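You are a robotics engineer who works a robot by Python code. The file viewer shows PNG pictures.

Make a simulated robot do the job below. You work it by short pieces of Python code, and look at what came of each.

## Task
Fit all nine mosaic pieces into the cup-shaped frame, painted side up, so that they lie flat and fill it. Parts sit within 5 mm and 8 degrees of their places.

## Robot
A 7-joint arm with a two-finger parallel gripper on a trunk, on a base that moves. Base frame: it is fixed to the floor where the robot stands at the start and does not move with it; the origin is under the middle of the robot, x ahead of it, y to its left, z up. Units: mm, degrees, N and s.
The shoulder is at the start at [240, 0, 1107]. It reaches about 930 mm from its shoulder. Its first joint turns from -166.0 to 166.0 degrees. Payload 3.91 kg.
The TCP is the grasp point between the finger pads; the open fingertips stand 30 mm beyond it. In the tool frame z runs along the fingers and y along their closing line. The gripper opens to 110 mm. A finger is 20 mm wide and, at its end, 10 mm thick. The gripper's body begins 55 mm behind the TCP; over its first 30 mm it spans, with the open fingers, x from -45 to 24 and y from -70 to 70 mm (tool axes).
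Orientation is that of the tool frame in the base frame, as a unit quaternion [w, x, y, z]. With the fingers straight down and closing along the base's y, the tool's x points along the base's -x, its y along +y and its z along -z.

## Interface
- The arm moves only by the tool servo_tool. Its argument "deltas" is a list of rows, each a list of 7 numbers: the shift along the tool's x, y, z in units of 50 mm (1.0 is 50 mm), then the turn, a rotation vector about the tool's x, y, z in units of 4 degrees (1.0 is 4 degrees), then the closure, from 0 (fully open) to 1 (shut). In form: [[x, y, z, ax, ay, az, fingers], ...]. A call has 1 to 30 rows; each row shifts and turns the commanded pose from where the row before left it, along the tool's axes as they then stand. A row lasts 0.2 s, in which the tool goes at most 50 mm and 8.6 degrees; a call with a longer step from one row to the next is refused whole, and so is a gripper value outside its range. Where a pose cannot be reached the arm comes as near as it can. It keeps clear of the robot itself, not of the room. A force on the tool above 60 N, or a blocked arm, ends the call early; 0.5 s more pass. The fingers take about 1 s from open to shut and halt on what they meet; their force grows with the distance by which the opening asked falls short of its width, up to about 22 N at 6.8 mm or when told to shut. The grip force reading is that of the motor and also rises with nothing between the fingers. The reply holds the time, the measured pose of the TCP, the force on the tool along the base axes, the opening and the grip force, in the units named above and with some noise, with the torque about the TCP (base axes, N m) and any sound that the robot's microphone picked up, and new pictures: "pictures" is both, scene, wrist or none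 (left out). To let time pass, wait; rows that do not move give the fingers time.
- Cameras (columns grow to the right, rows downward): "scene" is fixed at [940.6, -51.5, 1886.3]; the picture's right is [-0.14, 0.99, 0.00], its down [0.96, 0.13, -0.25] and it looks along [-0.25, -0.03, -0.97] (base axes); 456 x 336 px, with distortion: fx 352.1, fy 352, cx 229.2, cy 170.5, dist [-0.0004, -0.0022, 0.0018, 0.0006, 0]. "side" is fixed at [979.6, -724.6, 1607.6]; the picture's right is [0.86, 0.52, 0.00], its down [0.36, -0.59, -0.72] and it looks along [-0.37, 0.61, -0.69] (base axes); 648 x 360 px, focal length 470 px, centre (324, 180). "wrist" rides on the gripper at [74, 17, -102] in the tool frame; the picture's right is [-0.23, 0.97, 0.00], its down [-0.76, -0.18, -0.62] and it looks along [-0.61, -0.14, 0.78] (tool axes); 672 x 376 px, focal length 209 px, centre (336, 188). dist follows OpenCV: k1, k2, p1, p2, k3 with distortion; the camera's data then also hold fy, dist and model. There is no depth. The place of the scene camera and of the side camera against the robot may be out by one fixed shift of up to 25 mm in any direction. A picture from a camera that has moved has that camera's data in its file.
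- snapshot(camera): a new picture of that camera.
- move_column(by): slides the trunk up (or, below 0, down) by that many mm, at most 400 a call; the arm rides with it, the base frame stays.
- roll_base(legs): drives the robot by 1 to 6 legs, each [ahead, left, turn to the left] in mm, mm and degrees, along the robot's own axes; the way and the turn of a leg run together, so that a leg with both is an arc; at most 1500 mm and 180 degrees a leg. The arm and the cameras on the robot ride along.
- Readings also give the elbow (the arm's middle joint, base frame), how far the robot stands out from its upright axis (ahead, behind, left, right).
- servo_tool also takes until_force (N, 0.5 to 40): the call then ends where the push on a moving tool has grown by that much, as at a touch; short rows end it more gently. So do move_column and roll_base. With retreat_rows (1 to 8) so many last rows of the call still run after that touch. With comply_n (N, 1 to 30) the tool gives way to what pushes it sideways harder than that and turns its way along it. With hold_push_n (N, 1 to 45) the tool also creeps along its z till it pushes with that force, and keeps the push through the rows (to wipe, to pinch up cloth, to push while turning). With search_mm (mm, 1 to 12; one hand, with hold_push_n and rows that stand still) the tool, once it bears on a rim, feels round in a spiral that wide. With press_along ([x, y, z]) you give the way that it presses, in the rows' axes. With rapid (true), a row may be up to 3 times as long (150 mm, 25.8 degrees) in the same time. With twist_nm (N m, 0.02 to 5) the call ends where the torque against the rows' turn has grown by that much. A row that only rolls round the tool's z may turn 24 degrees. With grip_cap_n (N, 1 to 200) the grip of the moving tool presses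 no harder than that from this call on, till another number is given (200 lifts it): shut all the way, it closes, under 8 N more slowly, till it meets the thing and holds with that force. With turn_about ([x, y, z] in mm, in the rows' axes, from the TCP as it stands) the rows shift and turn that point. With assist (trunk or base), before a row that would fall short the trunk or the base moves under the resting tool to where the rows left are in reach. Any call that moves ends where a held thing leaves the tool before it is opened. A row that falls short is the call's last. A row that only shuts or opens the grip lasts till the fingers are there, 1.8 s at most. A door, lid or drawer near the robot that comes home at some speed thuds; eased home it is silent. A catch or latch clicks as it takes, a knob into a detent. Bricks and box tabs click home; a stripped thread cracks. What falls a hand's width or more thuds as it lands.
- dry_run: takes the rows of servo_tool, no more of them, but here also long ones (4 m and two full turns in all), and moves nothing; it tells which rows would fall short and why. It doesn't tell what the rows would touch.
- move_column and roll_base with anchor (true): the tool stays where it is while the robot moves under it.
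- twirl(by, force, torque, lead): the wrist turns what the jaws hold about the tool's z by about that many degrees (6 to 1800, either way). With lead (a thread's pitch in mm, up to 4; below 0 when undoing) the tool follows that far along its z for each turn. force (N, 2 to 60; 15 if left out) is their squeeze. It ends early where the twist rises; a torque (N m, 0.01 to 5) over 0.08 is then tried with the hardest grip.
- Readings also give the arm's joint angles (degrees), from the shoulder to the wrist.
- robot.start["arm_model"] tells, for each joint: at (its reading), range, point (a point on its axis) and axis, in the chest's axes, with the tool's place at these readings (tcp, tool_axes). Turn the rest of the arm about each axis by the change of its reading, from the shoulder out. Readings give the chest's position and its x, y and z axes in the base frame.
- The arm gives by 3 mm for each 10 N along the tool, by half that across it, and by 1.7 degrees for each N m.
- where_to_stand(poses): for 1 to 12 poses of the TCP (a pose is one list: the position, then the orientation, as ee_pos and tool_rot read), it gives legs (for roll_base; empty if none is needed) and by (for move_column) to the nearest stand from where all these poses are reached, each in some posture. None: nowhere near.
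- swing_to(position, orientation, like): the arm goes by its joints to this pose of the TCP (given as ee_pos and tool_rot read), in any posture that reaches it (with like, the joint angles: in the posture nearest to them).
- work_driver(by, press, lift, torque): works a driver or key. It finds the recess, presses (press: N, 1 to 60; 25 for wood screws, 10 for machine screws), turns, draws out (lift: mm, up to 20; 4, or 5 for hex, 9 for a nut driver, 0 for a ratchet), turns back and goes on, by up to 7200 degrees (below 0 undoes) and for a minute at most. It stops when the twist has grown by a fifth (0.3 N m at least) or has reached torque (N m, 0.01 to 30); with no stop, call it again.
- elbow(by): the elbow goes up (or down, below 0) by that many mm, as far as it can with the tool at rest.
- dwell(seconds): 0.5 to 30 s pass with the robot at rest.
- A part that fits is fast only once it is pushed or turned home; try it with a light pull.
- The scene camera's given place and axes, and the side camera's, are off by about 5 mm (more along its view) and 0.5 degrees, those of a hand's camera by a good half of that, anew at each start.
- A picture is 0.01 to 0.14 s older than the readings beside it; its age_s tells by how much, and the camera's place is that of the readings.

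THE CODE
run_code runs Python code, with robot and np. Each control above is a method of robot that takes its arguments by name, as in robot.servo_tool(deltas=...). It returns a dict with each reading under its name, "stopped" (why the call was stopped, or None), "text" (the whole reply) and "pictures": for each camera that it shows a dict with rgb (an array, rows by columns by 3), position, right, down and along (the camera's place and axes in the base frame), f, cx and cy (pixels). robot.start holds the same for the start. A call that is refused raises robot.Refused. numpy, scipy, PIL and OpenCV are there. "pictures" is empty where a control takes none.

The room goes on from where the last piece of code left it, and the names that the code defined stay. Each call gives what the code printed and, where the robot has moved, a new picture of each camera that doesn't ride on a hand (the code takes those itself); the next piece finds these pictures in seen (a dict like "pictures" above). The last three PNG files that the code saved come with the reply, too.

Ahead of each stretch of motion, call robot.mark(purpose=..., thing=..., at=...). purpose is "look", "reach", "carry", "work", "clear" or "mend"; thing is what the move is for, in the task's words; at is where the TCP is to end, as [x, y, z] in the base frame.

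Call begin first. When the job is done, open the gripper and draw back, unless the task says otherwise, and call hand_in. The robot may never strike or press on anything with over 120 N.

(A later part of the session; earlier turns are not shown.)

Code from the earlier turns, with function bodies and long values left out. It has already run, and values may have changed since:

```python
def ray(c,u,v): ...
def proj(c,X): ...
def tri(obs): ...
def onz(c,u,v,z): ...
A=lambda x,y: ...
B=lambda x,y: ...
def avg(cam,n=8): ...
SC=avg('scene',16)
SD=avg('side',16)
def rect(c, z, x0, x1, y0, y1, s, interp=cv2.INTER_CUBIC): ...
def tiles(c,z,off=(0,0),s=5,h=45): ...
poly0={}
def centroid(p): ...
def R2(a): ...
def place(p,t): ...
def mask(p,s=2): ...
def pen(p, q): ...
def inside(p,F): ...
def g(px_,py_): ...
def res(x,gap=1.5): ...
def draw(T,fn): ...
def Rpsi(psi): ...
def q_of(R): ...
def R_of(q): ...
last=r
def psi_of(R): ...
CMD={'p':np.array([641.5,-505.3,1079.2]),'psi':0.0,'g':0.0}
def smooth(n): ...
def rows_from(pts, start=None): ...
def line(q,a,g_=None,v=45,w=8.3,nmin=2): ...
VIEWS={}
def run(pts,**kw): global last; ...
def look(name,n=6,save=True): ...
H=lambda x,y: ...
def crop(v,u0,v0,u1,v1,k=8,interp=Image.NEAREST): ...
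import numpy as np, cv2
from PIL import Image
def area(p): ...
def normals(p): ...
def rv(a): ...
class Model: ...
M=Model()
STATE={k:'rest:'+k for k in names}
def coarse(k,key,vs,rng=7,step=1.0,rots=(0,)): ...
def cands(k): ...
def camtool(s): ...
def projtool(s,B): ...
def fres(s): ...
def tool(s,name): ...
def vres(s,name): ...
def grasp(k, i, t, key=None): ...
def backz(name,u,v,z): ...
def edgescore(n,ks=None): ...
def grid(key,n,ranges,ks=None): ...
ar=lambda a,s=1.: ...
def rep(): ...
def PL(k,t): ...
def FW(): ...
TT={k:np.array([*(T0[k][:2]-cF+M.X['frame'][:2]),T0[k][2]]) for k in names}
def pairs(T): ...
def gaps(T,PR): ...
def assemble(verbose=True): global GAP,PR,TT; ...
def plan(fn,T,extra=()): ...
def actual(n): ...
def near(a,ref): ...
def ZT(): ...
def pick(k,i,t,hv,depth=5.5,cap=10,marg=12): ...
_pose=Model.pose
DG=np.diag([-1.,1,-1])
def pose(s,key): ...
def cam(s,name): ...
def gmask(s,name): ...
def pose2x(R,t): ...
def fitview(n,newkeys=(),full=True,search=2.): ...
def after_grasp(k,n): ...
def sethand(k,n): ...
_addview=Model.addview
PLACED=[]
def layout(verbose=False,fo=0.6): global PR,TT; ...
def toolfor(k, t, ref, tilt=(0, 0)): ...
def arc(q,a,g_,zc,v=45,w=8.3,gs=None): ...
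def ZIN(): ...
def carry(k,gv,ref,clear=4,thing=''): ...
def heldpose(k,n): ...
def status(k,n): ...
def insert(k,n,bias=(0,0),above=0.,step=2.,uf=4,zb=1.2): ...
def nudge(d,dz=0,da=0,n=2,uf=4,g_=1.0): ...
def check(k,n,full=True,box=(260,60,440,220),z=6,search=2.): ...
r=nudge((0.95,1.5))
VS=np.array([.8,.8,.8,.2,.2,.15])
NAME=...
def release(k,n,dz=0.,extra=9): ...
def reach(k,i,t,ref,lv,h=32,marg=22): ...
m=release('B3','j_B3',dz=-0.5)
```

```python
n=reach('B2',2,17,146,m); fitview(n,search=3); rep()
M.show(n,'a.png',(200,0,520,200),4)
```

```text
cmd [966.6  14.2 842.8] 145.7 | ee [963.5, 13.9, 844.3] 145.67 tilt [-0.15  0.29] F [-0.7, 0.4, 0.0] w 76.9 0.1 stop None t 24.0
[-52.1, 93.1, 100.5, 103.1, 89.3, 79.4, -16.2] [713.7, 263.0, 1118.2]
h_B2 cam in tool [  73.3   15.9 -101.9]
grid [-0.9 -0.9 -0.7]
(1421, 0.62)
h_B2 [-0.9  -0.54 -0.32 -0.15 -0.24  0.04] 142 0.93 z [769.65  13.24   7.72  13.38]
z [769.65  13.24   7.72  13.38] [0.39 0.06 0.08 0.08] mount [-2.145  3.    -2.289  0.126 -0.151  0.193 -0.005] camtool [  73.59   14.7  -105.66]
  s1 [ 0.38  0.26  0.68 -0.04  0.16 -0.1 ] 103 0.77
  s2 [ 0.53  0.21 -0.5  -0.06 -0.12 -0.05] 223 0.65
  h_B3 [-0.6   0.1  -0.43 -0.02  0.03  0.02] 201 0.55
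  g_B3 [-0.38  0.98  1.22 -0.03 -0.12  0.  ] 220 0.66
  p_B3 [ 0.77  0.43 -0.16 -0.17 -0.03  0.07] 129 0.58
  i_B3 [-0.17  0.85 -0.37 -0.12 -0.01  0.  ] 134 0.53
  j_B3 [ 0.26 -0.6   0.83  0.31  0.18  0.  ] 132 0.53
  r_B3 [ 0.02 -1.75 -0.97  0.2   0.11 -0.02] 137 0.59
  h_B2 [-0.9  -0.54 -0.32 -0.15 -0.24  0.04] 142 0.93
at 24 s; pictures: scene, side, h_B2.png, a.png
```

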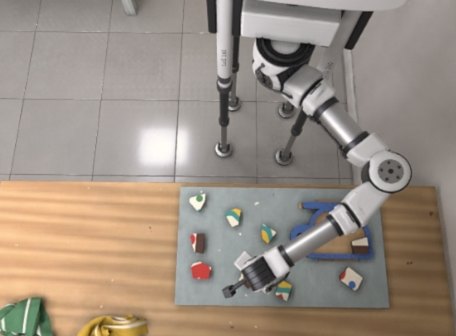

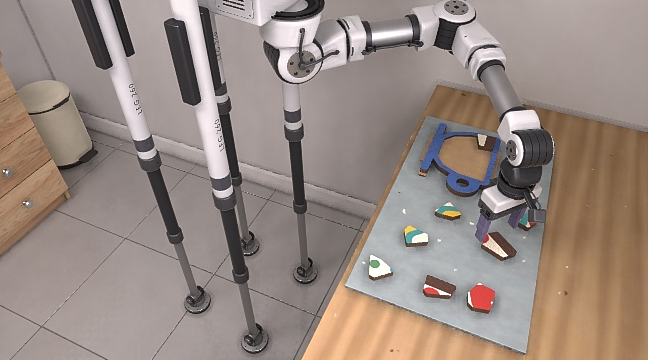

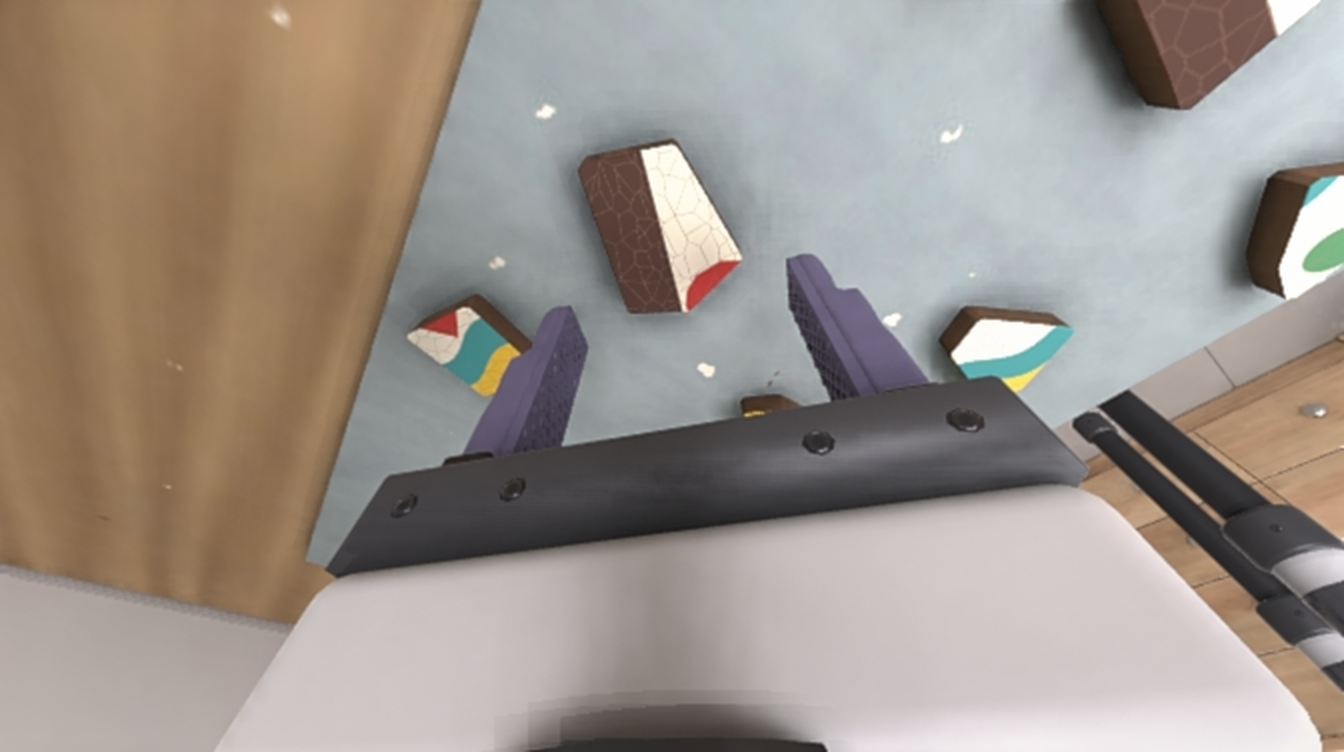

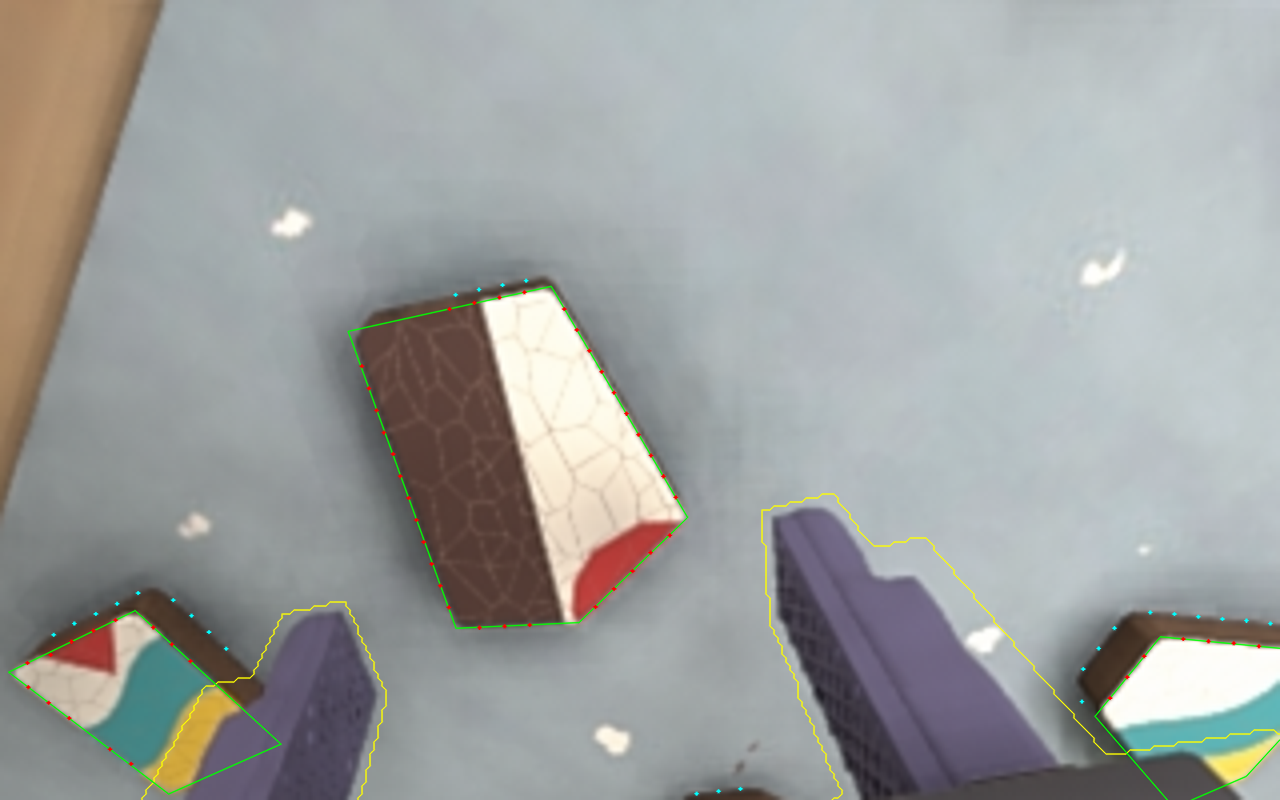

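```python
import time, copy
M.X['z']=np.r_[M.X['z'],0.]; M.prior['z']=(np.r_[M.prior['z'][0],0.],np.r_[M.prior['z'][1],1.5])
def pose(s,key):
    if key.startswith('hand'):
        p,R=s.tool(s.cur); Rl=R@DG; x=s.X[key]
        return Rl@rv([x[4],x[5],0])@rv([0,0,x[2]]),p+Rl@np.array([x[0],x[1],x[3]])
    R,t=_pose(s,key)
    if key.startswith('in'): t=t+[0,0,s.X['z'][4]]
    return R,t
Model.pose=pose
def ZIN(): z=M.X['z']; return z[0]+z[2]+z[1]+z[4]
RAW={n:M.views[n]['v']['rgb'].copy() for n in M.views}
def cost(): 
    r=np.concatenate([M.vres(n) for n in M.views]); return len(r),round(float(np.mean(np.log1p((r/1.5)**2))),4)
t0=time.time()
for gam in(1.0,1.5,2.2,0.7):
    for n in M.views: M.views[n]['v']['rgb']=255*(RAW[n]/255)**gam if gam!=1 else RAW[n]
    for it in range(2):
        for n in M.views: M.measure(n,1.2)
        M.solve(it=2)
    rp=np.concatenate([M.vres(n)[:len(M.obs[n])]*np.concatenate([a[:,4] for a in M.views[n]['pack'].values()]) for n in M.views])
    print(gam,cost(),'px mad',round(float(np.median(abs(rp))*1.48),4),np.round(M.X['z'],2),np.round(M.X['mount'],3),np.round(fres(M)*.6,1)); assemble(False) if 0 else None
for n in M.views: M.views[n]['v']['rgb']=RAW[n]
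print(time.time()-t0)
```

```text
1.0 (1441, 0.2163) px mad 0.1022 [769.62  13.23   7.71  13.37   0.08] [-2.012  2.973 -2.353  0.128 -0.178  0.206 -0.004] [ 0.5 -0.2  0.4  0.3 -1.7 -0.1 -1.8  1. ]
1.5 (1432, 0.1933) px mad 0.0924 [769.5   13.49   7.87  13.72  -0.29] [-1.915  3.123 -2.558  0.173 -0.193  0.227 -0.003] [ 0.5 -0.2  0.3  0.3 -1.8 -0.2 -1.9  1. ]
2.2 (1396, 0.19) px mad 0.1 [769.39  13.86   8.1   14.18  -0.89] [-1.889  3.331 -2.735  0.241 -0.198  0.258 -0.002] [ 0.5 -0.2  0.3  0.3 -1.9 -0.3 -1.9  0.9]
0.7 (1442, 0.2436) px mad 0.1095 [769.68  13.13   7.67  13.2    0.13] [-2.027  2.943 -2.347  0.116 -0.167  0.185 -0.005] [ 0.5 -0.2  0.4  0.3 -1.7 -0.1 -1.8  1.1]
56.85674595832825
at 24 s; pictures: none, as the robot has not moved
```

```python
GAM=1.6
for n in M.views:
    V=M.views[n]; V['v']=dict(V['v']); V['raw']=RAW[n]; V['v']['rgb']=255*(RAW[n]/255)**GAM; V['gain']=.38
def addview(s,name,v,inst,sig=VS):
    v2=dict(v); v2['rgb']=255*(v['rgb']/255)**GAM; _addview(s,name,v2,inst,sig); s.views[name]['raw']=v['rgb']; s.views[name]['gain']=.38
Model.addview=addview
_show=Model.show
def show(s,name,*a,**k):
    V=s.views[name]; t=V['v']['rgb']; V['v']['rgb']=V['raw']
    try: _show(s,name,*a,**k)
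    finally: V['v']['rgb']=t
Model.show=show
for it in range(2):
    for n in M.views: M.measure(n,1.2)
    M.solve(it=3)
def FR(): return M.tool('r_B3')[0][2]-(M.X['z'][0]+M.X['z'][3])+0.1
print('finger reach',FR(),'top above rim',ZIN()-M.X['z'][0]-M.X['z'][3]); rep(); layout('B2')
def pick(k,i,t,hv,depth=5.5,cap=10,marg=12):
    c,a,w=grasp(k,i,t); p,ps,tl=actual(hv); a=near(a,ps)
    off=CMD['p']-p; print('actual',np.round(p,1),round(ps,2),np.round(tl,2),'off',np.round(off,2),'grasp',np.round(c,1),round(a,1),round(w,1))
    q=np.r_[c,ZT()-depth+FR()]+off
    pts=line(q,a+CMD['psi']-ps,g_=1-(w+marg)/110,v=14,nmin=4)
    pts+= [(q,pts[-1][1],pts[-1][2]),(q,pts[-1][1],1.0)]
    run(pts,grip_cap_n=cap); n='g_'+k; look(n,save=False); after_grasp(k,n); print('true depth',round(FR()+M.X[STATE[k]][3],2)); M.show(n,'a.png',(230,40,470,230),5,mask=False); return n
n=pick('B2',2,17,'h_B2')
```

```text
finger reach 31.639030669427008 top above rim 7.370090908817961
z [769.45  13.55   7.91  13.8   -0.29] [0.4  0.05 0.08 0.08 0.3 ] mount [-1.9    3.111 -2.537  0.174 -0.197  0.234 -0.003] camtool [  73.6    14.96 -105.92]
  s1 [ 0.16  0.29  1.01 -0.02  0.16 -0.12] 104 0.8
  s2 [ 0.81  0.23 -0.61 -0.05 -0.03 -0.05] 231 0.61
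  h_B3 [-0.47  0.12 -0.64 -0.11  0.11  0.04] 206 0.52
  g_B3 [-0.32  0.97  1.06 -0.13 -0.04  0.04] 215 0.46
  p_B3 [ 0.64  0.41 -0.05 -0.19 -0.14  0.06] 125 0.54
  i_B3 [-0.26  0.83 -0.28 -0.14 -0.11 -0.01] 133 0.6
  j_B3 [ 0.17 -0.68  0.92  0.31  0.08 -0.  ] 132 0.4
  r_B3 [-0.07 -1.79 -0.87  0.19  0.   -0.03] 134 0.63
  h_B2 [-0.75 -0.44 -0.58 -0.14 -0.15  0.04] 150 0.75
piece gaps min/med [0.76 1.08] frame [0.24 0.49]
   ('G', 4, 'B2', 4) [0.95 0.93]
   ('B1', 1, 'B2', 1) [1.28 1.18]
   ('R', 3, 'B2', 0) [2.12 0.99]
   ('B2', 2, 'F', 2) [0.34 0.24]
   ('B2', 3, 'F', 1) [0.69 0.53]
actual [962.8  14.3 843.4] 145.72 [-0.08  0.07] off [ 3.8  -0.14 -0.53] grasp [964.3  12.6] 146.4 54.9
cmd [968.1  12.5 808.6] 146.4 | ee [967.0, 11.8, 809.5] 146.28 tilt [-0.19  0.18] F [-0.8, -0.4, -0.7] w 53.6 8.4 stop None t 26.9
g_B2 cam in tool [  74.    17.7 -101.9]
grid [-1.3 -0.6 -0.7]
grid rest:B2:g_B2 [-0.75 -1.5   0.  ]
(1537, 0.58)
g_B2 [-0.55  0.33 -0.29 -0.22 -0.05  0.09] 107 0.68 z [769.46  13.62   7.96  13.84  -0.37]
moved by grasp [-0.52 -0.82 -0.03 -0.06 -0.09  0.23] in hand [ -10.3    -2.98 -146.34  -25.94    0.17   -0.01] depth 4.06
actual [966.18  11.3  808.99] 146.3 [-0.13  0.05] off [ 1.93  1.16 -0.38]
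true depth 5.69
at 27 s; pictures: scene, side, a.png
```

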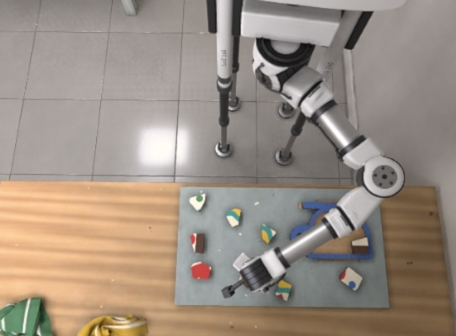

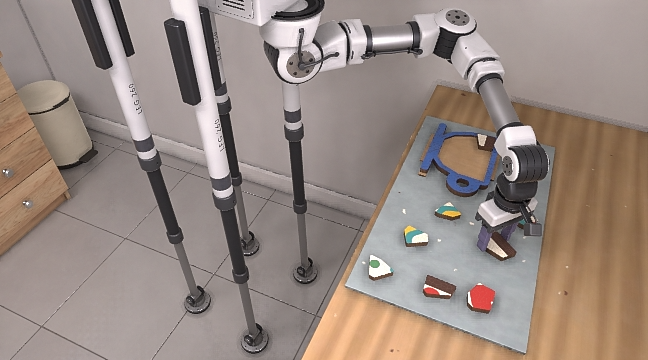

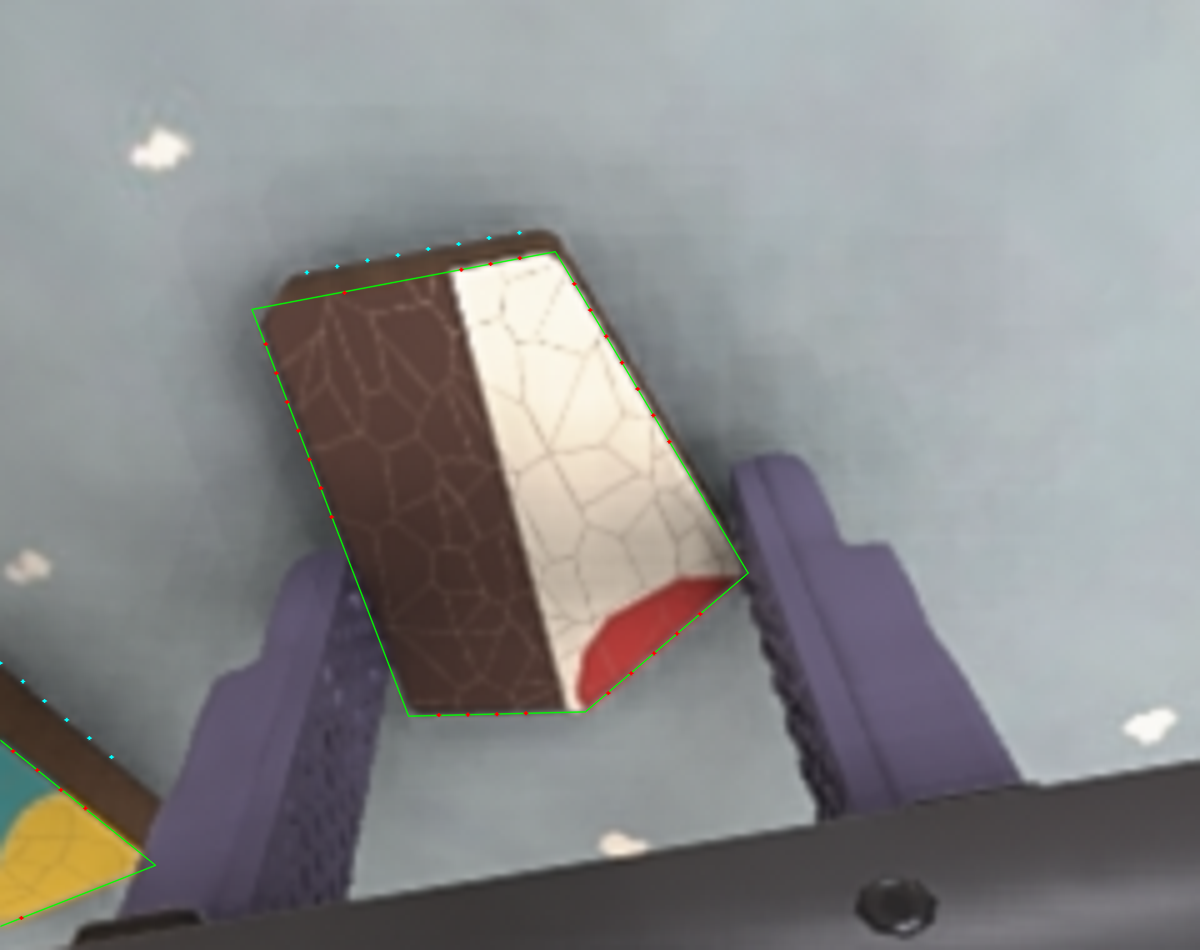

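```python
OFF=np.array([2.4,1.0,-0.8])
def carry(k,gv,ref,clear=3,bias=(0,0),obst=None):
    p,ps,tl=actual(gv); layout(k); xy,a=toolfor(k,TT[k],ref); z=M.X['z']; h=-M.X[STATE[k]][3]
    obst=ZIN() if obst is None else obst
    q=np.r_[xy+bias,obst+clear+z[1]+h]
    robot.mark(purpose="carry",thing=NAME[k],at=[float(xy[0]),float(xy[1]),float(ZIN()+h)])
    pts=arc(q+OFF,a+CMD['psi']-ps,1.0,ZIN()+13+z[1]+h+OFF[2])
    if len(pts)>30: run(pts[:len(pts)//2]); pts=pts[len(pts)//2:]
    r=run(pts); print(r['joint angles'],r['elbow']); n='p_'+k; check(k,n,box=(112,0,560,250),z=3); return n
n=carry('B2','g_B2',96,bias=(-1.5,1.5),obst=M.X['z'][0]+M.X['z'][3]+1)
```

```text
piece gaps min/med [0.76 1.05] frame [0.24 0.47]
   ('G', 4, 'B2', 4) [0.88 0.94]
   ('B1', 1, 'B2', 1) [1.33 1.13]
   ('R', 3, 'B2', 0) [1.93 0.99]
   ('B2', 2, 'F', 2) [0.28 0.24]
   ('B2', 3, 'F', 1) [0.73 0.51]
cmd [858.3 227.4 826.1] 97.0 | ee [908.1, 125.3, 840.2] 120.25 tilt [ 0.45 -0.13] F [-0.9, 0.4, 0.0] w 29.4 0.0 stop stopped in row 8: the held thing left the tool; the commanded pose is now the measured one t 28.9
[-70.5, 94.5, 101.6, 111.7, 90.2, 77.2, 19.2] [619.3, 329.6, 1125.0]
p_B2 cam in tool [  73.1   17.4 -103.3]
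grid [ 0.1 -0.6  0. ]
(1643, 0.6)
p_B2 [ 0.02 -0.06  0.42 -0.19 -0.01  0.03] 106 0.69 z [769.48  13.57   7.92  13.81  -0.38]
held [915.64 117.49 -26.11 815.58  -0.59  -0.35] above seat 24.99 err [ 54.06 -97.5   23.34] hand drift [-0.06 -0.07  0.11 -0.   -0.    0.01]
   ('G', 4, 'B2', 4) [-49.82 -33.63] 
   ('B1', 1, 'B2', 1) [102.59 111.07] 
   ('R', 3, 'B2', 0) [84.66 94.04] 
   ('B2', 2, 'F', 2) [-31.15 -51.36] *
   ('B2', 3, 'F', 1) [ -88.35 -100.41] *
actual [907.58 125.15 841.39] 120.12 [ 0.49 -0.51] off [-49.29 102.2  -15.32]
at 30 s; pictures: scene, side, a.png
```

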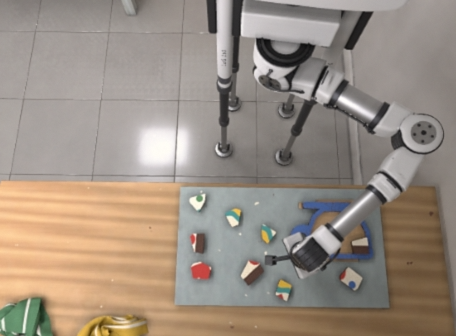

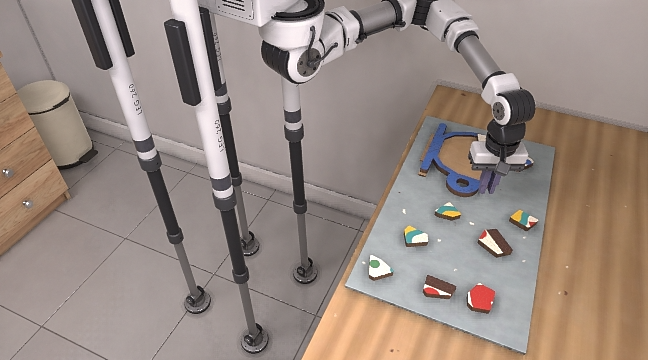

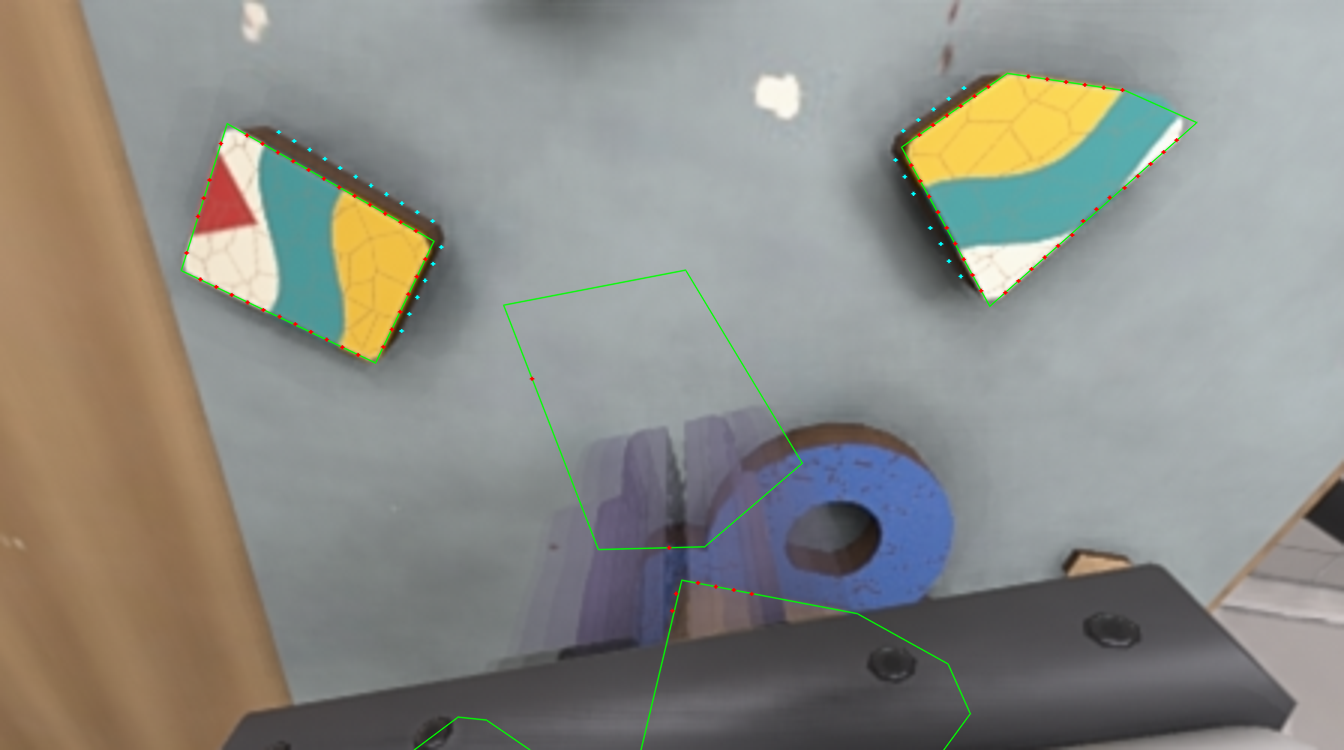

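```python
CMD['p']=np.array(last['ee_pos'],float); CMD['psi']=psi_of(R_of(last['tool_rot']))
del M.views['p_B2'],M.obs['p_B2'],M.X['v:p_B2'],M.prior['v:p_B2']
SC2=avg('scene',8); SD2=avg('side',8)
cx_,cy_=962,15
a=np.hstack([rect(c,803,cx_-60+dx,cx_+60+dx,cy_-60,cy_+60,4)[:480,:480] for c,dx in((SC,0),(SC2,0))]); b=np.hstack([rect(c,803,cx_-55,cx_+65,cy_-60,cy_+60,4)[:480,:480] for c in(SD,SD2)])
Image.fromarray(np.vstack([a,b])).save('a.png')
# rigid shift between the old and the new side picture
def rigid(c0,c1,ctr,z,p,rng=20,rr=25):
    s=2; h=70; A=rect(c0,z,ctr[0]-h,ctr[0]+h,ctr[1]-h,ctr[1]+h,s).astype(np.float32); B=rect(c1,z,ctr[0]-h,ctr[0]+h,ctr[1]-h,ctr[1]+h,s).astype(np.float32); best=(1e18,)
    m=np.zeros(A.shape[:2],np.uint8); cv2.fillPoly(m,[np.round((p[:,::-1]*1.1+h)*s).astype(np.int32)],1)
    for a in np.arange(-rr,rr+.1,1):
        Mx=cv2.getRotationMatrix2D((h*s,h*s),a,1); Ar=cv2.warpAffine(A,Mx,A.shape[1::-1]); mr=cv2.warpAffine(m,Mx,A.shape[1::-1]); k=rng*s
        E=cv2.matchTemplate(B,Ar[k:-k,k:-k],cv2.TM_SQDIFF,mask=np.repeat(mr[k:-k,k:-k,None],3,2).astype(np.float32)); i,j=np.unravel_index(E.argmin(),E.shape)
        if E[i,j]<best[0]: best=(E[i,j],(i-k)/s,(j-k)/s,a)
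    return np.round(best[1:],1)
c0=centroid(poly0['B2'])
print(rigid(SC,SC2,c0,803,M.X['s:B2']),rigid(SD,SD2,c0+[5,0],803,M.X['s:B2']))
cands('B2')
```

```text
[-8.5  5.  -7. ] [-8.5  5.  -7. ]
  B2 edge0 L=34 vertex3 at 16.9 centroid at 17.4 width 72.7 wedge 38 psi_pick 91 psi_place 41 edge normal placed 131
  B2 edge1 L=28 vertex4 at 3.6 centroid at 11.2 width 67.8 wedge 8 psi_pick 45 psi_place 175 edge normal placed 85
  B2 edge2 L=64 vertex0 at 13.5 centroid at 29.2 width 55.1 wedge 20 psi_pick 146 psi_place 96 edge normal placed 6
  B2 edge3 L=37 vertex1 at 31.3 centroid at 25.0 width 67.7 wedge 8 psi_pick 53 psi_place 3 edge normal placed 273
  B2 edge4 L=51 vertex2 at 44.9 centroid at 25.5 width 56.4 wedge 20 psi_pick 166 psi_place 116 edge normal placed 206
at 30 s; pictures: a.png
```

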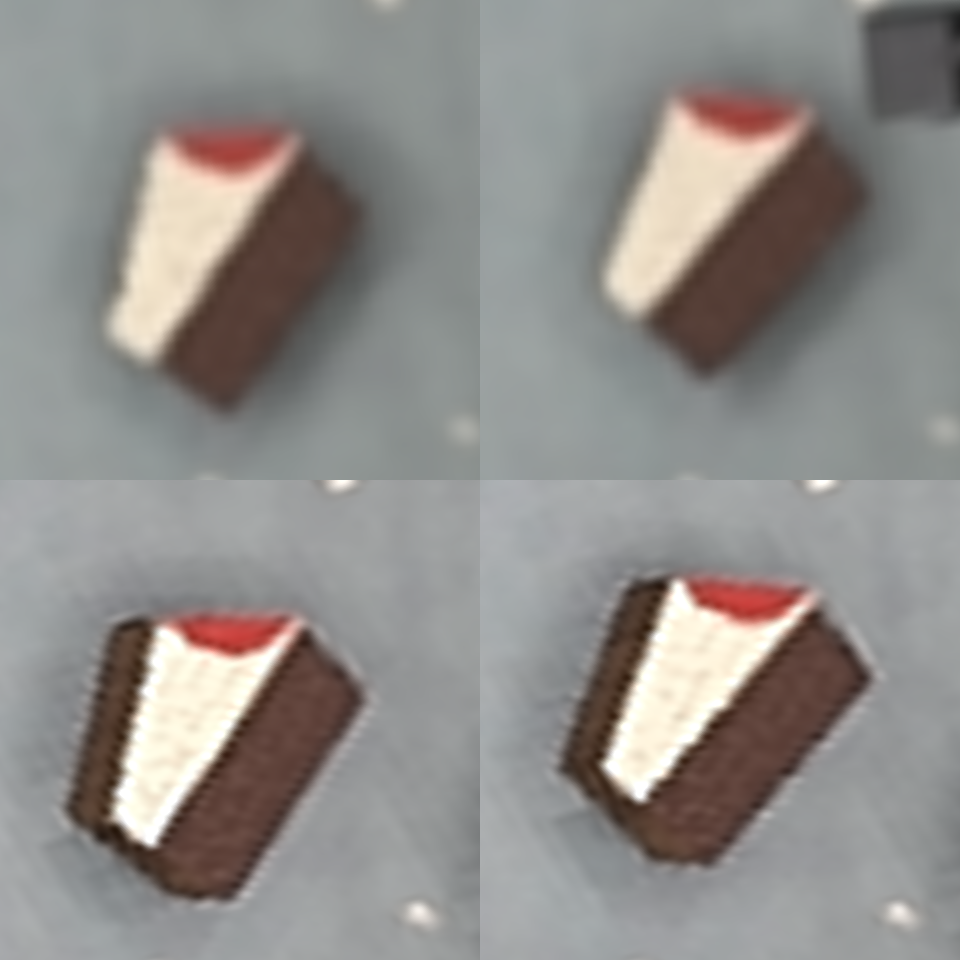

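```python
key='rest:B2:2'; x=M.X['rest:B2'].copy(); x[:3]+=[-8.5,5,-7]; M.add(key,x,[5,5,8,0,0,0]); STATE['B2']=key
c,a,w=grasp('B2',3,27); print(c,a,w)
print(robot.dry_run(deltas=rows_from([(np.r_[c,845],a,0),(np.r_[c,806],a,0),([862,216,840],3,0),([862,216,812],3,0),([780,-177,840],0,0),([780,-177,806],0,0),([819,202,830],182,0)]))['text'])
def reach(k,i,t,ref,h=30,marg=22,purpose='reach',off=None):
    c,a,w=grasp(k,i,t); a=near(a,ref); off=OFF if off is None else off
    robot.mark(purpose=purpose,thing=NAME[k],at=[float(c[0]),float(c[1]),float(ZT()+23)])
    pts=arc(np.r_[c,ZT()+30+h]+off,a,1-(w+marg)/110,max(CMD['p'][2],ZT()+30+h+6+off[2]))
    if len(pts)>30: print('long',len(pts)); run(pts[:len(pts)//2]); pts=pts[len(pts)//2:]
    r=run(pts); print(r['joint angles'],r['elbow']); n='h_'+k
    while n in M.views: n+='2'
    look(n,save=False); M.addview(n,VIEWS[n],STATE); return n
CMD['g']=1-(w+20)/110
n=reach('B2',3,27,46,purpose='mend',off=np.zeros(3),marg=20); fitview(n,[key],search=3); M.show(n,'a.png',(112,0,560,250),3,mask=False)
```

```text
[966.7741853   13.38847068] 46.09047802370915 67.65737819458109
every row is in reach
cmd [966.8  13.4 843.1] 46.1 | ee [966.9, 12.7, 844.1] 46.01 tilt [ 0.5  -0.29] F [-0.8, -0.3, -0.3] w 87.9 0.2 stop None t 33.0
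[-52.2, 93.3, 100.4, 103.0, 89.1, 78.6, 83.7] [712.1, 261.2, 1116.1]
h_B22 cam in tool [  73.7   18.2 -103.7]
grid [-0.9 -0.9 -1.4]
grid rest:B2:2 [-0.75  0.    0.  ]
(1747, 0.61)
h_B22 [-0.04 -0.14 -0.57 -0.15  0.18  0.13] 210 0.72 z [769.16  13.64   7.96  13.84   0.39]
at 33 s; pictures: scene, side, a.png
```

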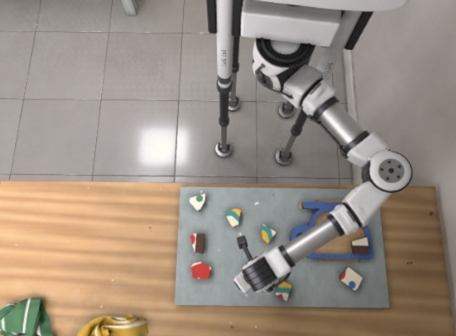

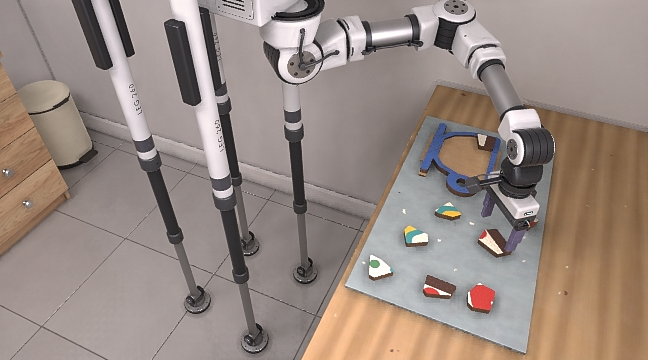

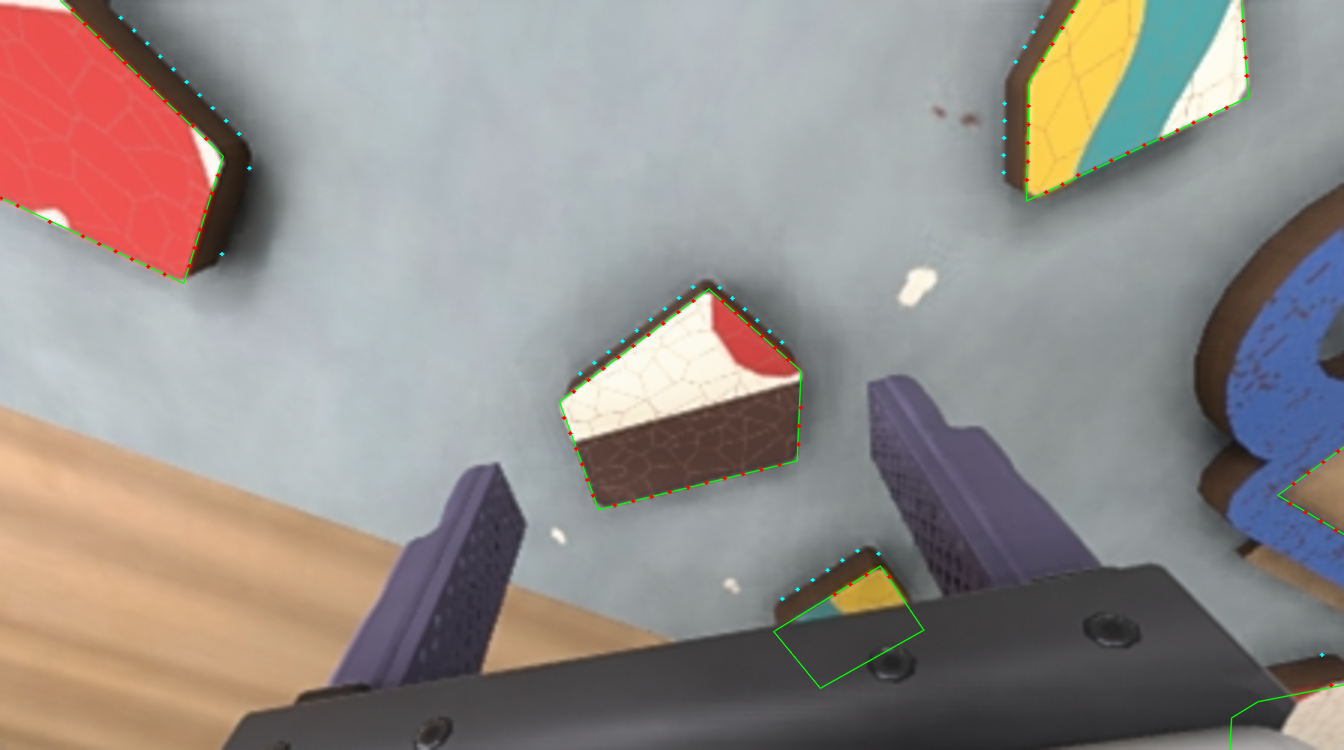

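```python
def run(pts,**kw):
    global last
    rows=rows_from(pts)
    r=robot.servo_tool(deltas=rows,**kw); last=r
    CMD['p']=np.array(pts[-1][0],float); CMD['psi']=pts[-1][1]; CMD['g']=pts[-1][2]
    R=R_of(r['tool_rot'])
    print('cmd',np.round(CMD['p'],1),round(CMD['psi'],1),'| ee',r['ee_pos'],round(psi_of(R),2),'tilt',np.round(np.degrees(R[:2,2]),2),'F',r['force'],r.get('mean force',''),'w',r['grip_width'],r['grasp_force'],'t',r['time'])
    if r['stopped']:
        print(r['text']); a=psi_of(R); CMD['p']=np.array(r['ee_pos'],float); CMD['psi']=CMD['psi']+(a-CMD['psi']+180)%360-180
        raise RuntimeError('stopped: '+str(r['stopped']))
    return r
def pick(k,i,t,hv,depth=8.5,cap=13,marg=12):
    c,a,w=grasp(k,i,t); p,ps,tl=actual(hv); a=near(a,ps)
    off=CMD['p']-p; print('actual',np.round(p,1),round(ps,2),np.round(tl,2),'off',np.round(off,2),'grasp',np.round(c,1),round(a,1),round(w,1))
    q=np.r_[c,ZT()-depth+FR()]+off
    pts=line(q,a+CMD['psi']-ps,g_=1-(w+marg)/110,v=14,nmin=4)
    pts+= [(q,pts[-1][1],pts[-1][2]),(q,pts[-1][1],1.0)]
    run(pts,grip_cap_n=cap); n='g'+hv[1:]; look(n,save=False); after_grasp(k,n); print('true depth',round(FR()+M.X[STATE[k]][3],2)); M.show(n,'a.png',(230,40,470,230),5,mask=False); return n
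n=pick('B2',3,27,n)
```

```text
actual [965.7  12.9 844.7] 46.06 [ 0.29 -0.68] off [ 1.03  0.46 -1.61] grasp [966.9  13.8] 45.9 67.7
cmd [967.9  14.3 804.8] 45.9 | ee [966.2, 15.1, 806.1] 46.16 tilt [ 0.54 -0.39] F [-0.4, 0.5, -0.8] [0.1, -0.02, 0.17] w 66.7 12.4 t 35.5
g_B22 cam in tool [  75.2   15.7 -102.2]
grid [-1.3  0.1  0.7]
grid rest:B2:g_B22 [-1.5   0.75  0.  ]
(1931, 0.63)
g_B22 [-0.54  0.49  0.49 -0.19  0.11  0.14] 184 0.75 z [769.16  13.68   7.98  13.86   0.19]
moved by grasp [-9.79  6.16 -6.81 -0.2   0.01 -0.02] in hand [  2.86   0.12 -52.85 -23.74   0.65  -0.26] depth 6.26
actual [965.4   13.22 806.39] 46.03 [ 0.31 -0.63] off [ 2.53  1.07 -1.62]
true depth 8.22
at 36 s; pictures: scene, side, a.png
```

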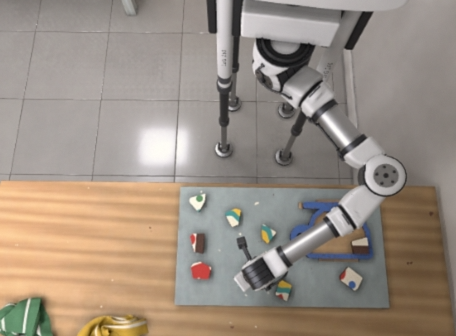

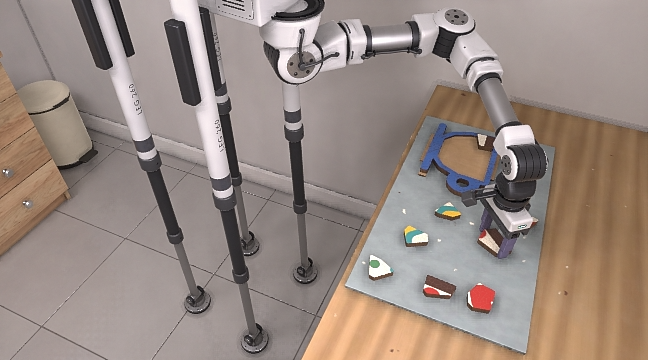

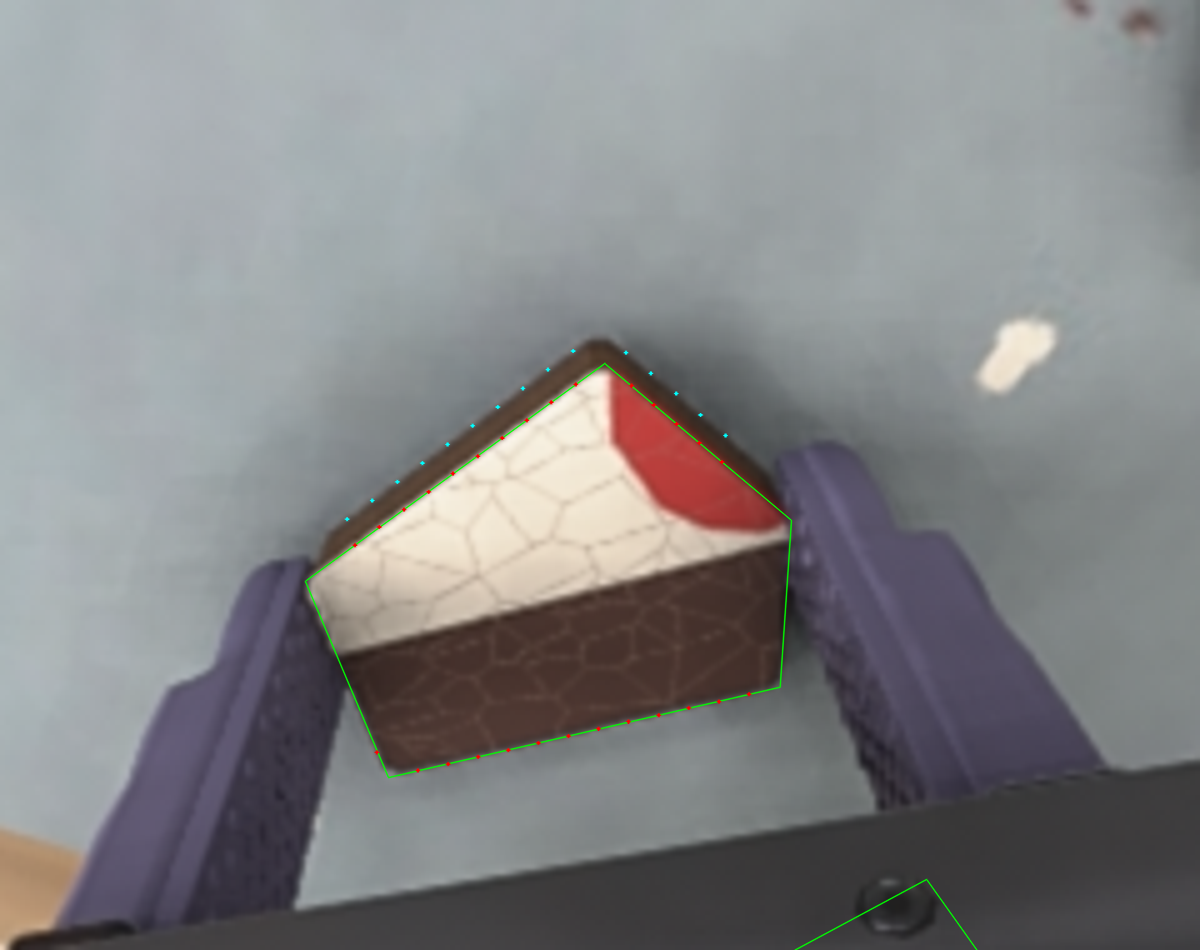

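```python
def lift(k,h=30):
    robot.mark(purpose="carry",thing=NAME[k],at=[float(TT[k][0]),float(TT[k][1]),float(ZIN()+24)])
    p0=CMD['p'].copy(); run([(p0+[0,0,h*f],CMD['psi'],1.0) for f in(.12,.42,.8,1)])
    n='l_'+k; look(n,save=False); M.addview(n,VIEWS[n],STATE); fitview(n,full=False); print('hand drift',np.round(M.X[STATE[k]]-M.prior[STATE[k]][0],2)); return n
g_=n; n=lift('B2')
im=np.hstack([np.array(crop(VIEWS[a],270,90,410,220,5,Image.BICUBIC)) for a in(g_,n)]); Image.fromarray(im).save('a.png')
```

```text
cmd [967.9  14.3 834.8] 45.9 | ee [967.2, 13.8, 835.6] 46.16 tilt [ 0.44 -0.44] F [-0.5, 0.0, -0.3]  w 66.7 12.0 t 36.7
l_B2 cam in tool [  74.1   16.9 -103.4]
grid [-0.6 -1.3  0.7]
l_B2 [-0.37  0.13  0.74 -0.31  0.09  0.1 ] 196 0.91 z [769.16  13.68   7.98  13.86   0.19]
hand drift [ 0.15 -0.04 -0.08 -0.37 -0.19 -0.15]
at 37 s; pictures: scene, side, a.png
```

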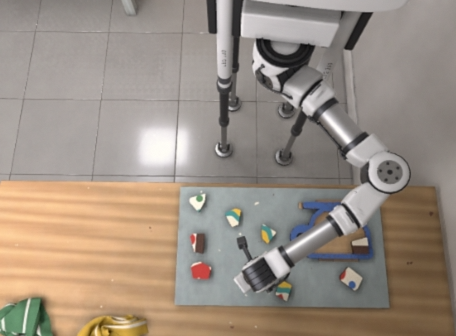

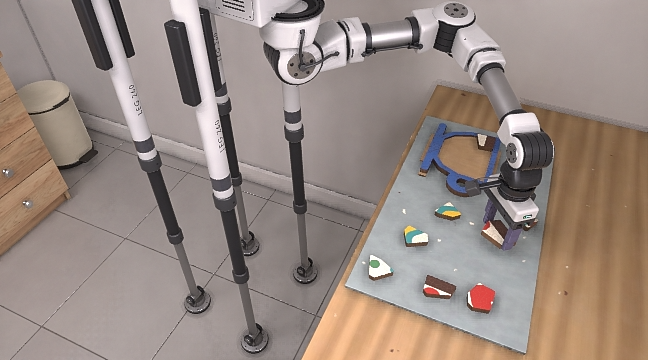

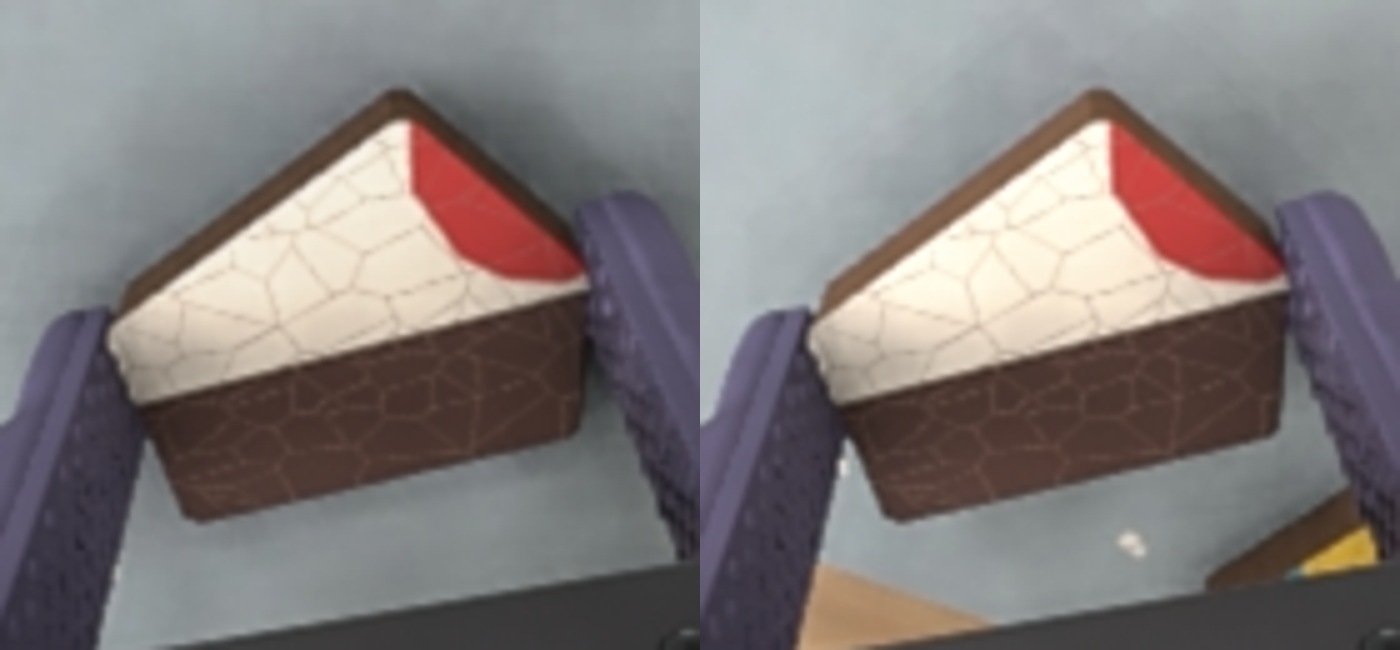

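```python
_measure=Model.measure
def measure(s,name,rng=1.5,**k):
    n=_measure(s,name,rng,**k); s.obs[name]=[o if o[3]==0 else o[:6]+(np.hypot(o[6],.45),)+o[7:] for o in s.obs[name]]; return n
Model.measure=measure
for n_ in M.views: M.measure(n_,1.2)
M.solve(it=3); rep()
OFF=np.array([1.8,0.8,-1.4])
def carry(k,gv,ref,clear=3,bias=(0,0),obst=None):
    p,ps,tl=actual(gv); layout(k); xy,a=toolfor(k,TT[k],ref); z=M.X['z']; h=-M.X[STATE[k]][3]
    obst=ZIN() if obst is None else obst
    q=np.r_[xy+bias,obst+clear+z[1]+h]
    robot.mark(purpose="carry",thing=NAME[k],at=[float(xy[0]),float(xy[1]),float(ZIN()+h)])
    pts=arc(q+OFF,a+CMD['psi']-ps,1.0,max(CMD['p'][2],ZIN()+9+z[1]+h+OFF[2]),v=40)
    if len(pts)>30: run(pts[:len(pts)//2]); pts=pts[len(pts)//2:]
    r=run(pts); print(r['joint angles'],r['elbow']); n='p_'+k; check(k,n,box=(112,0,560,250),z=3); return n
n=carry('B2','l_B2',3,bias=(-1.5,1.5),obst=M.X['z'][0]+M.X['z'][3]+1)
```

```text
z [769.22  13.75   7.99  13.9    0.34] [0.33 0.05 0.08 0.07 0.14] mount [-1.809  3.098 -2.614  0.233 -0.172  0.109 -0.003] camtool [  73.63   15.06 -105.97]
  s1 [-0.33  0.13  1.23  0.02 -0.02 -0.16] 105 0.74
  s2 [ 1.16  0.44 -0.63 -0.11  0.04 -0.11] 231 0.55
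  h_B3 [-0.45  0.04 -0.8  -0.13  0.1  -0.01] 204 0.44
  g_B3 [-0.31  1.    0.86 -0.16 -0.05  0.  ] 214 0.42
  p_B3 [ 0.68  0.4   0.03 -0.2  -0.09  0.04] 122 0.54
  i_B3 [-0.23  0.73 -0.13 -0.11 -0.05 -0.01] 133 0.55
  j_B3 [ 0.18 -0.75  1.06  0.32  0.13 -0.  ] 132 0.34
  r_B3 [-0.04 -1.89 -0.7   0.22  0.06 -0.04] 134 0.57
  h_B2 [-0.02 -0.54 -0.6  -0.08 -0.01 -0.05] 149 0.68
  g_B2 [-0.17  0.27 -0.47 -0.16  0.07 -0.01] 106 0.6
  h_B22 [ 0.13 -0.39 -0.76 -0.1   0.17  0.11] 209 0.61
  g_B22 [-0.46  0.46  0.32 -0.14  0.14  0.16] 184 0.61
  l_B2 [-0.23  0.03  0.55 -0.25  0.14  0.11] 194 0.67
piece gaps min/med [0.66 1.15] frame [0.22 0.45]
   ('G', 4, 'B2', 4) [1.   0.96]
   ('B1', 1, 'B2', 1) [1.42 1.04]
   ('R', 3, 'B2', 0) [1.75 1.24]
   ('B2', 2, 'F', 2) [0.43 0.32]
   ('B2', 3, 'F', 1) [0.73 0.57]
cmd [859.2 216.9 823.3] 3.3 | ee [859.3, 216.6, 823.2] 3.32 tilt [ 0.35 -0.22] F [0.8, -0.1, -0.4]  w 66.7 12.5 t 38.7
[-83.8, 95.1, 104.5, 113.2, 91.0, 74.5, 147.9] [534.7, 353.3, 1126.0]
p_B2 cam in tool [  75.5   16.  -103.3]
grid [-0.6 -0.6 -1.4]
(2370, 0.61)
p_B2 [-0.05 -0.31 -1.44 -0.02 -0.15  0.05] 253 0.96 z [769.31  13.85   8.09  13.99   0.78]
held [860.72 215.27 -49.53 799.14   0.18  -0.52] above seat 7.11 err [-1.01  0.37 -0.09] hand drift [ 0.01 -0.07  0.02 -0.14 -0.24  0.01]
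   ('G', 4, 'B2', 4) [0.29 0.09] 
   ('B1', 1, 'B2', 1) [1.17 0.88] 
   ('R', 3, 'B2', 0) [1.08 0.48] 
   ('B2', 2, 'F', 2) [1.61 1.64] *
   ('B2', 3, 'F', 1) [0.59 0.43] *
actual [857.74 215.15 823.  ] 3.3 [ 0.29 -0.24] off [1.43 1.77 0.29]
at 39 s; pictures: scene, side, a.png
```

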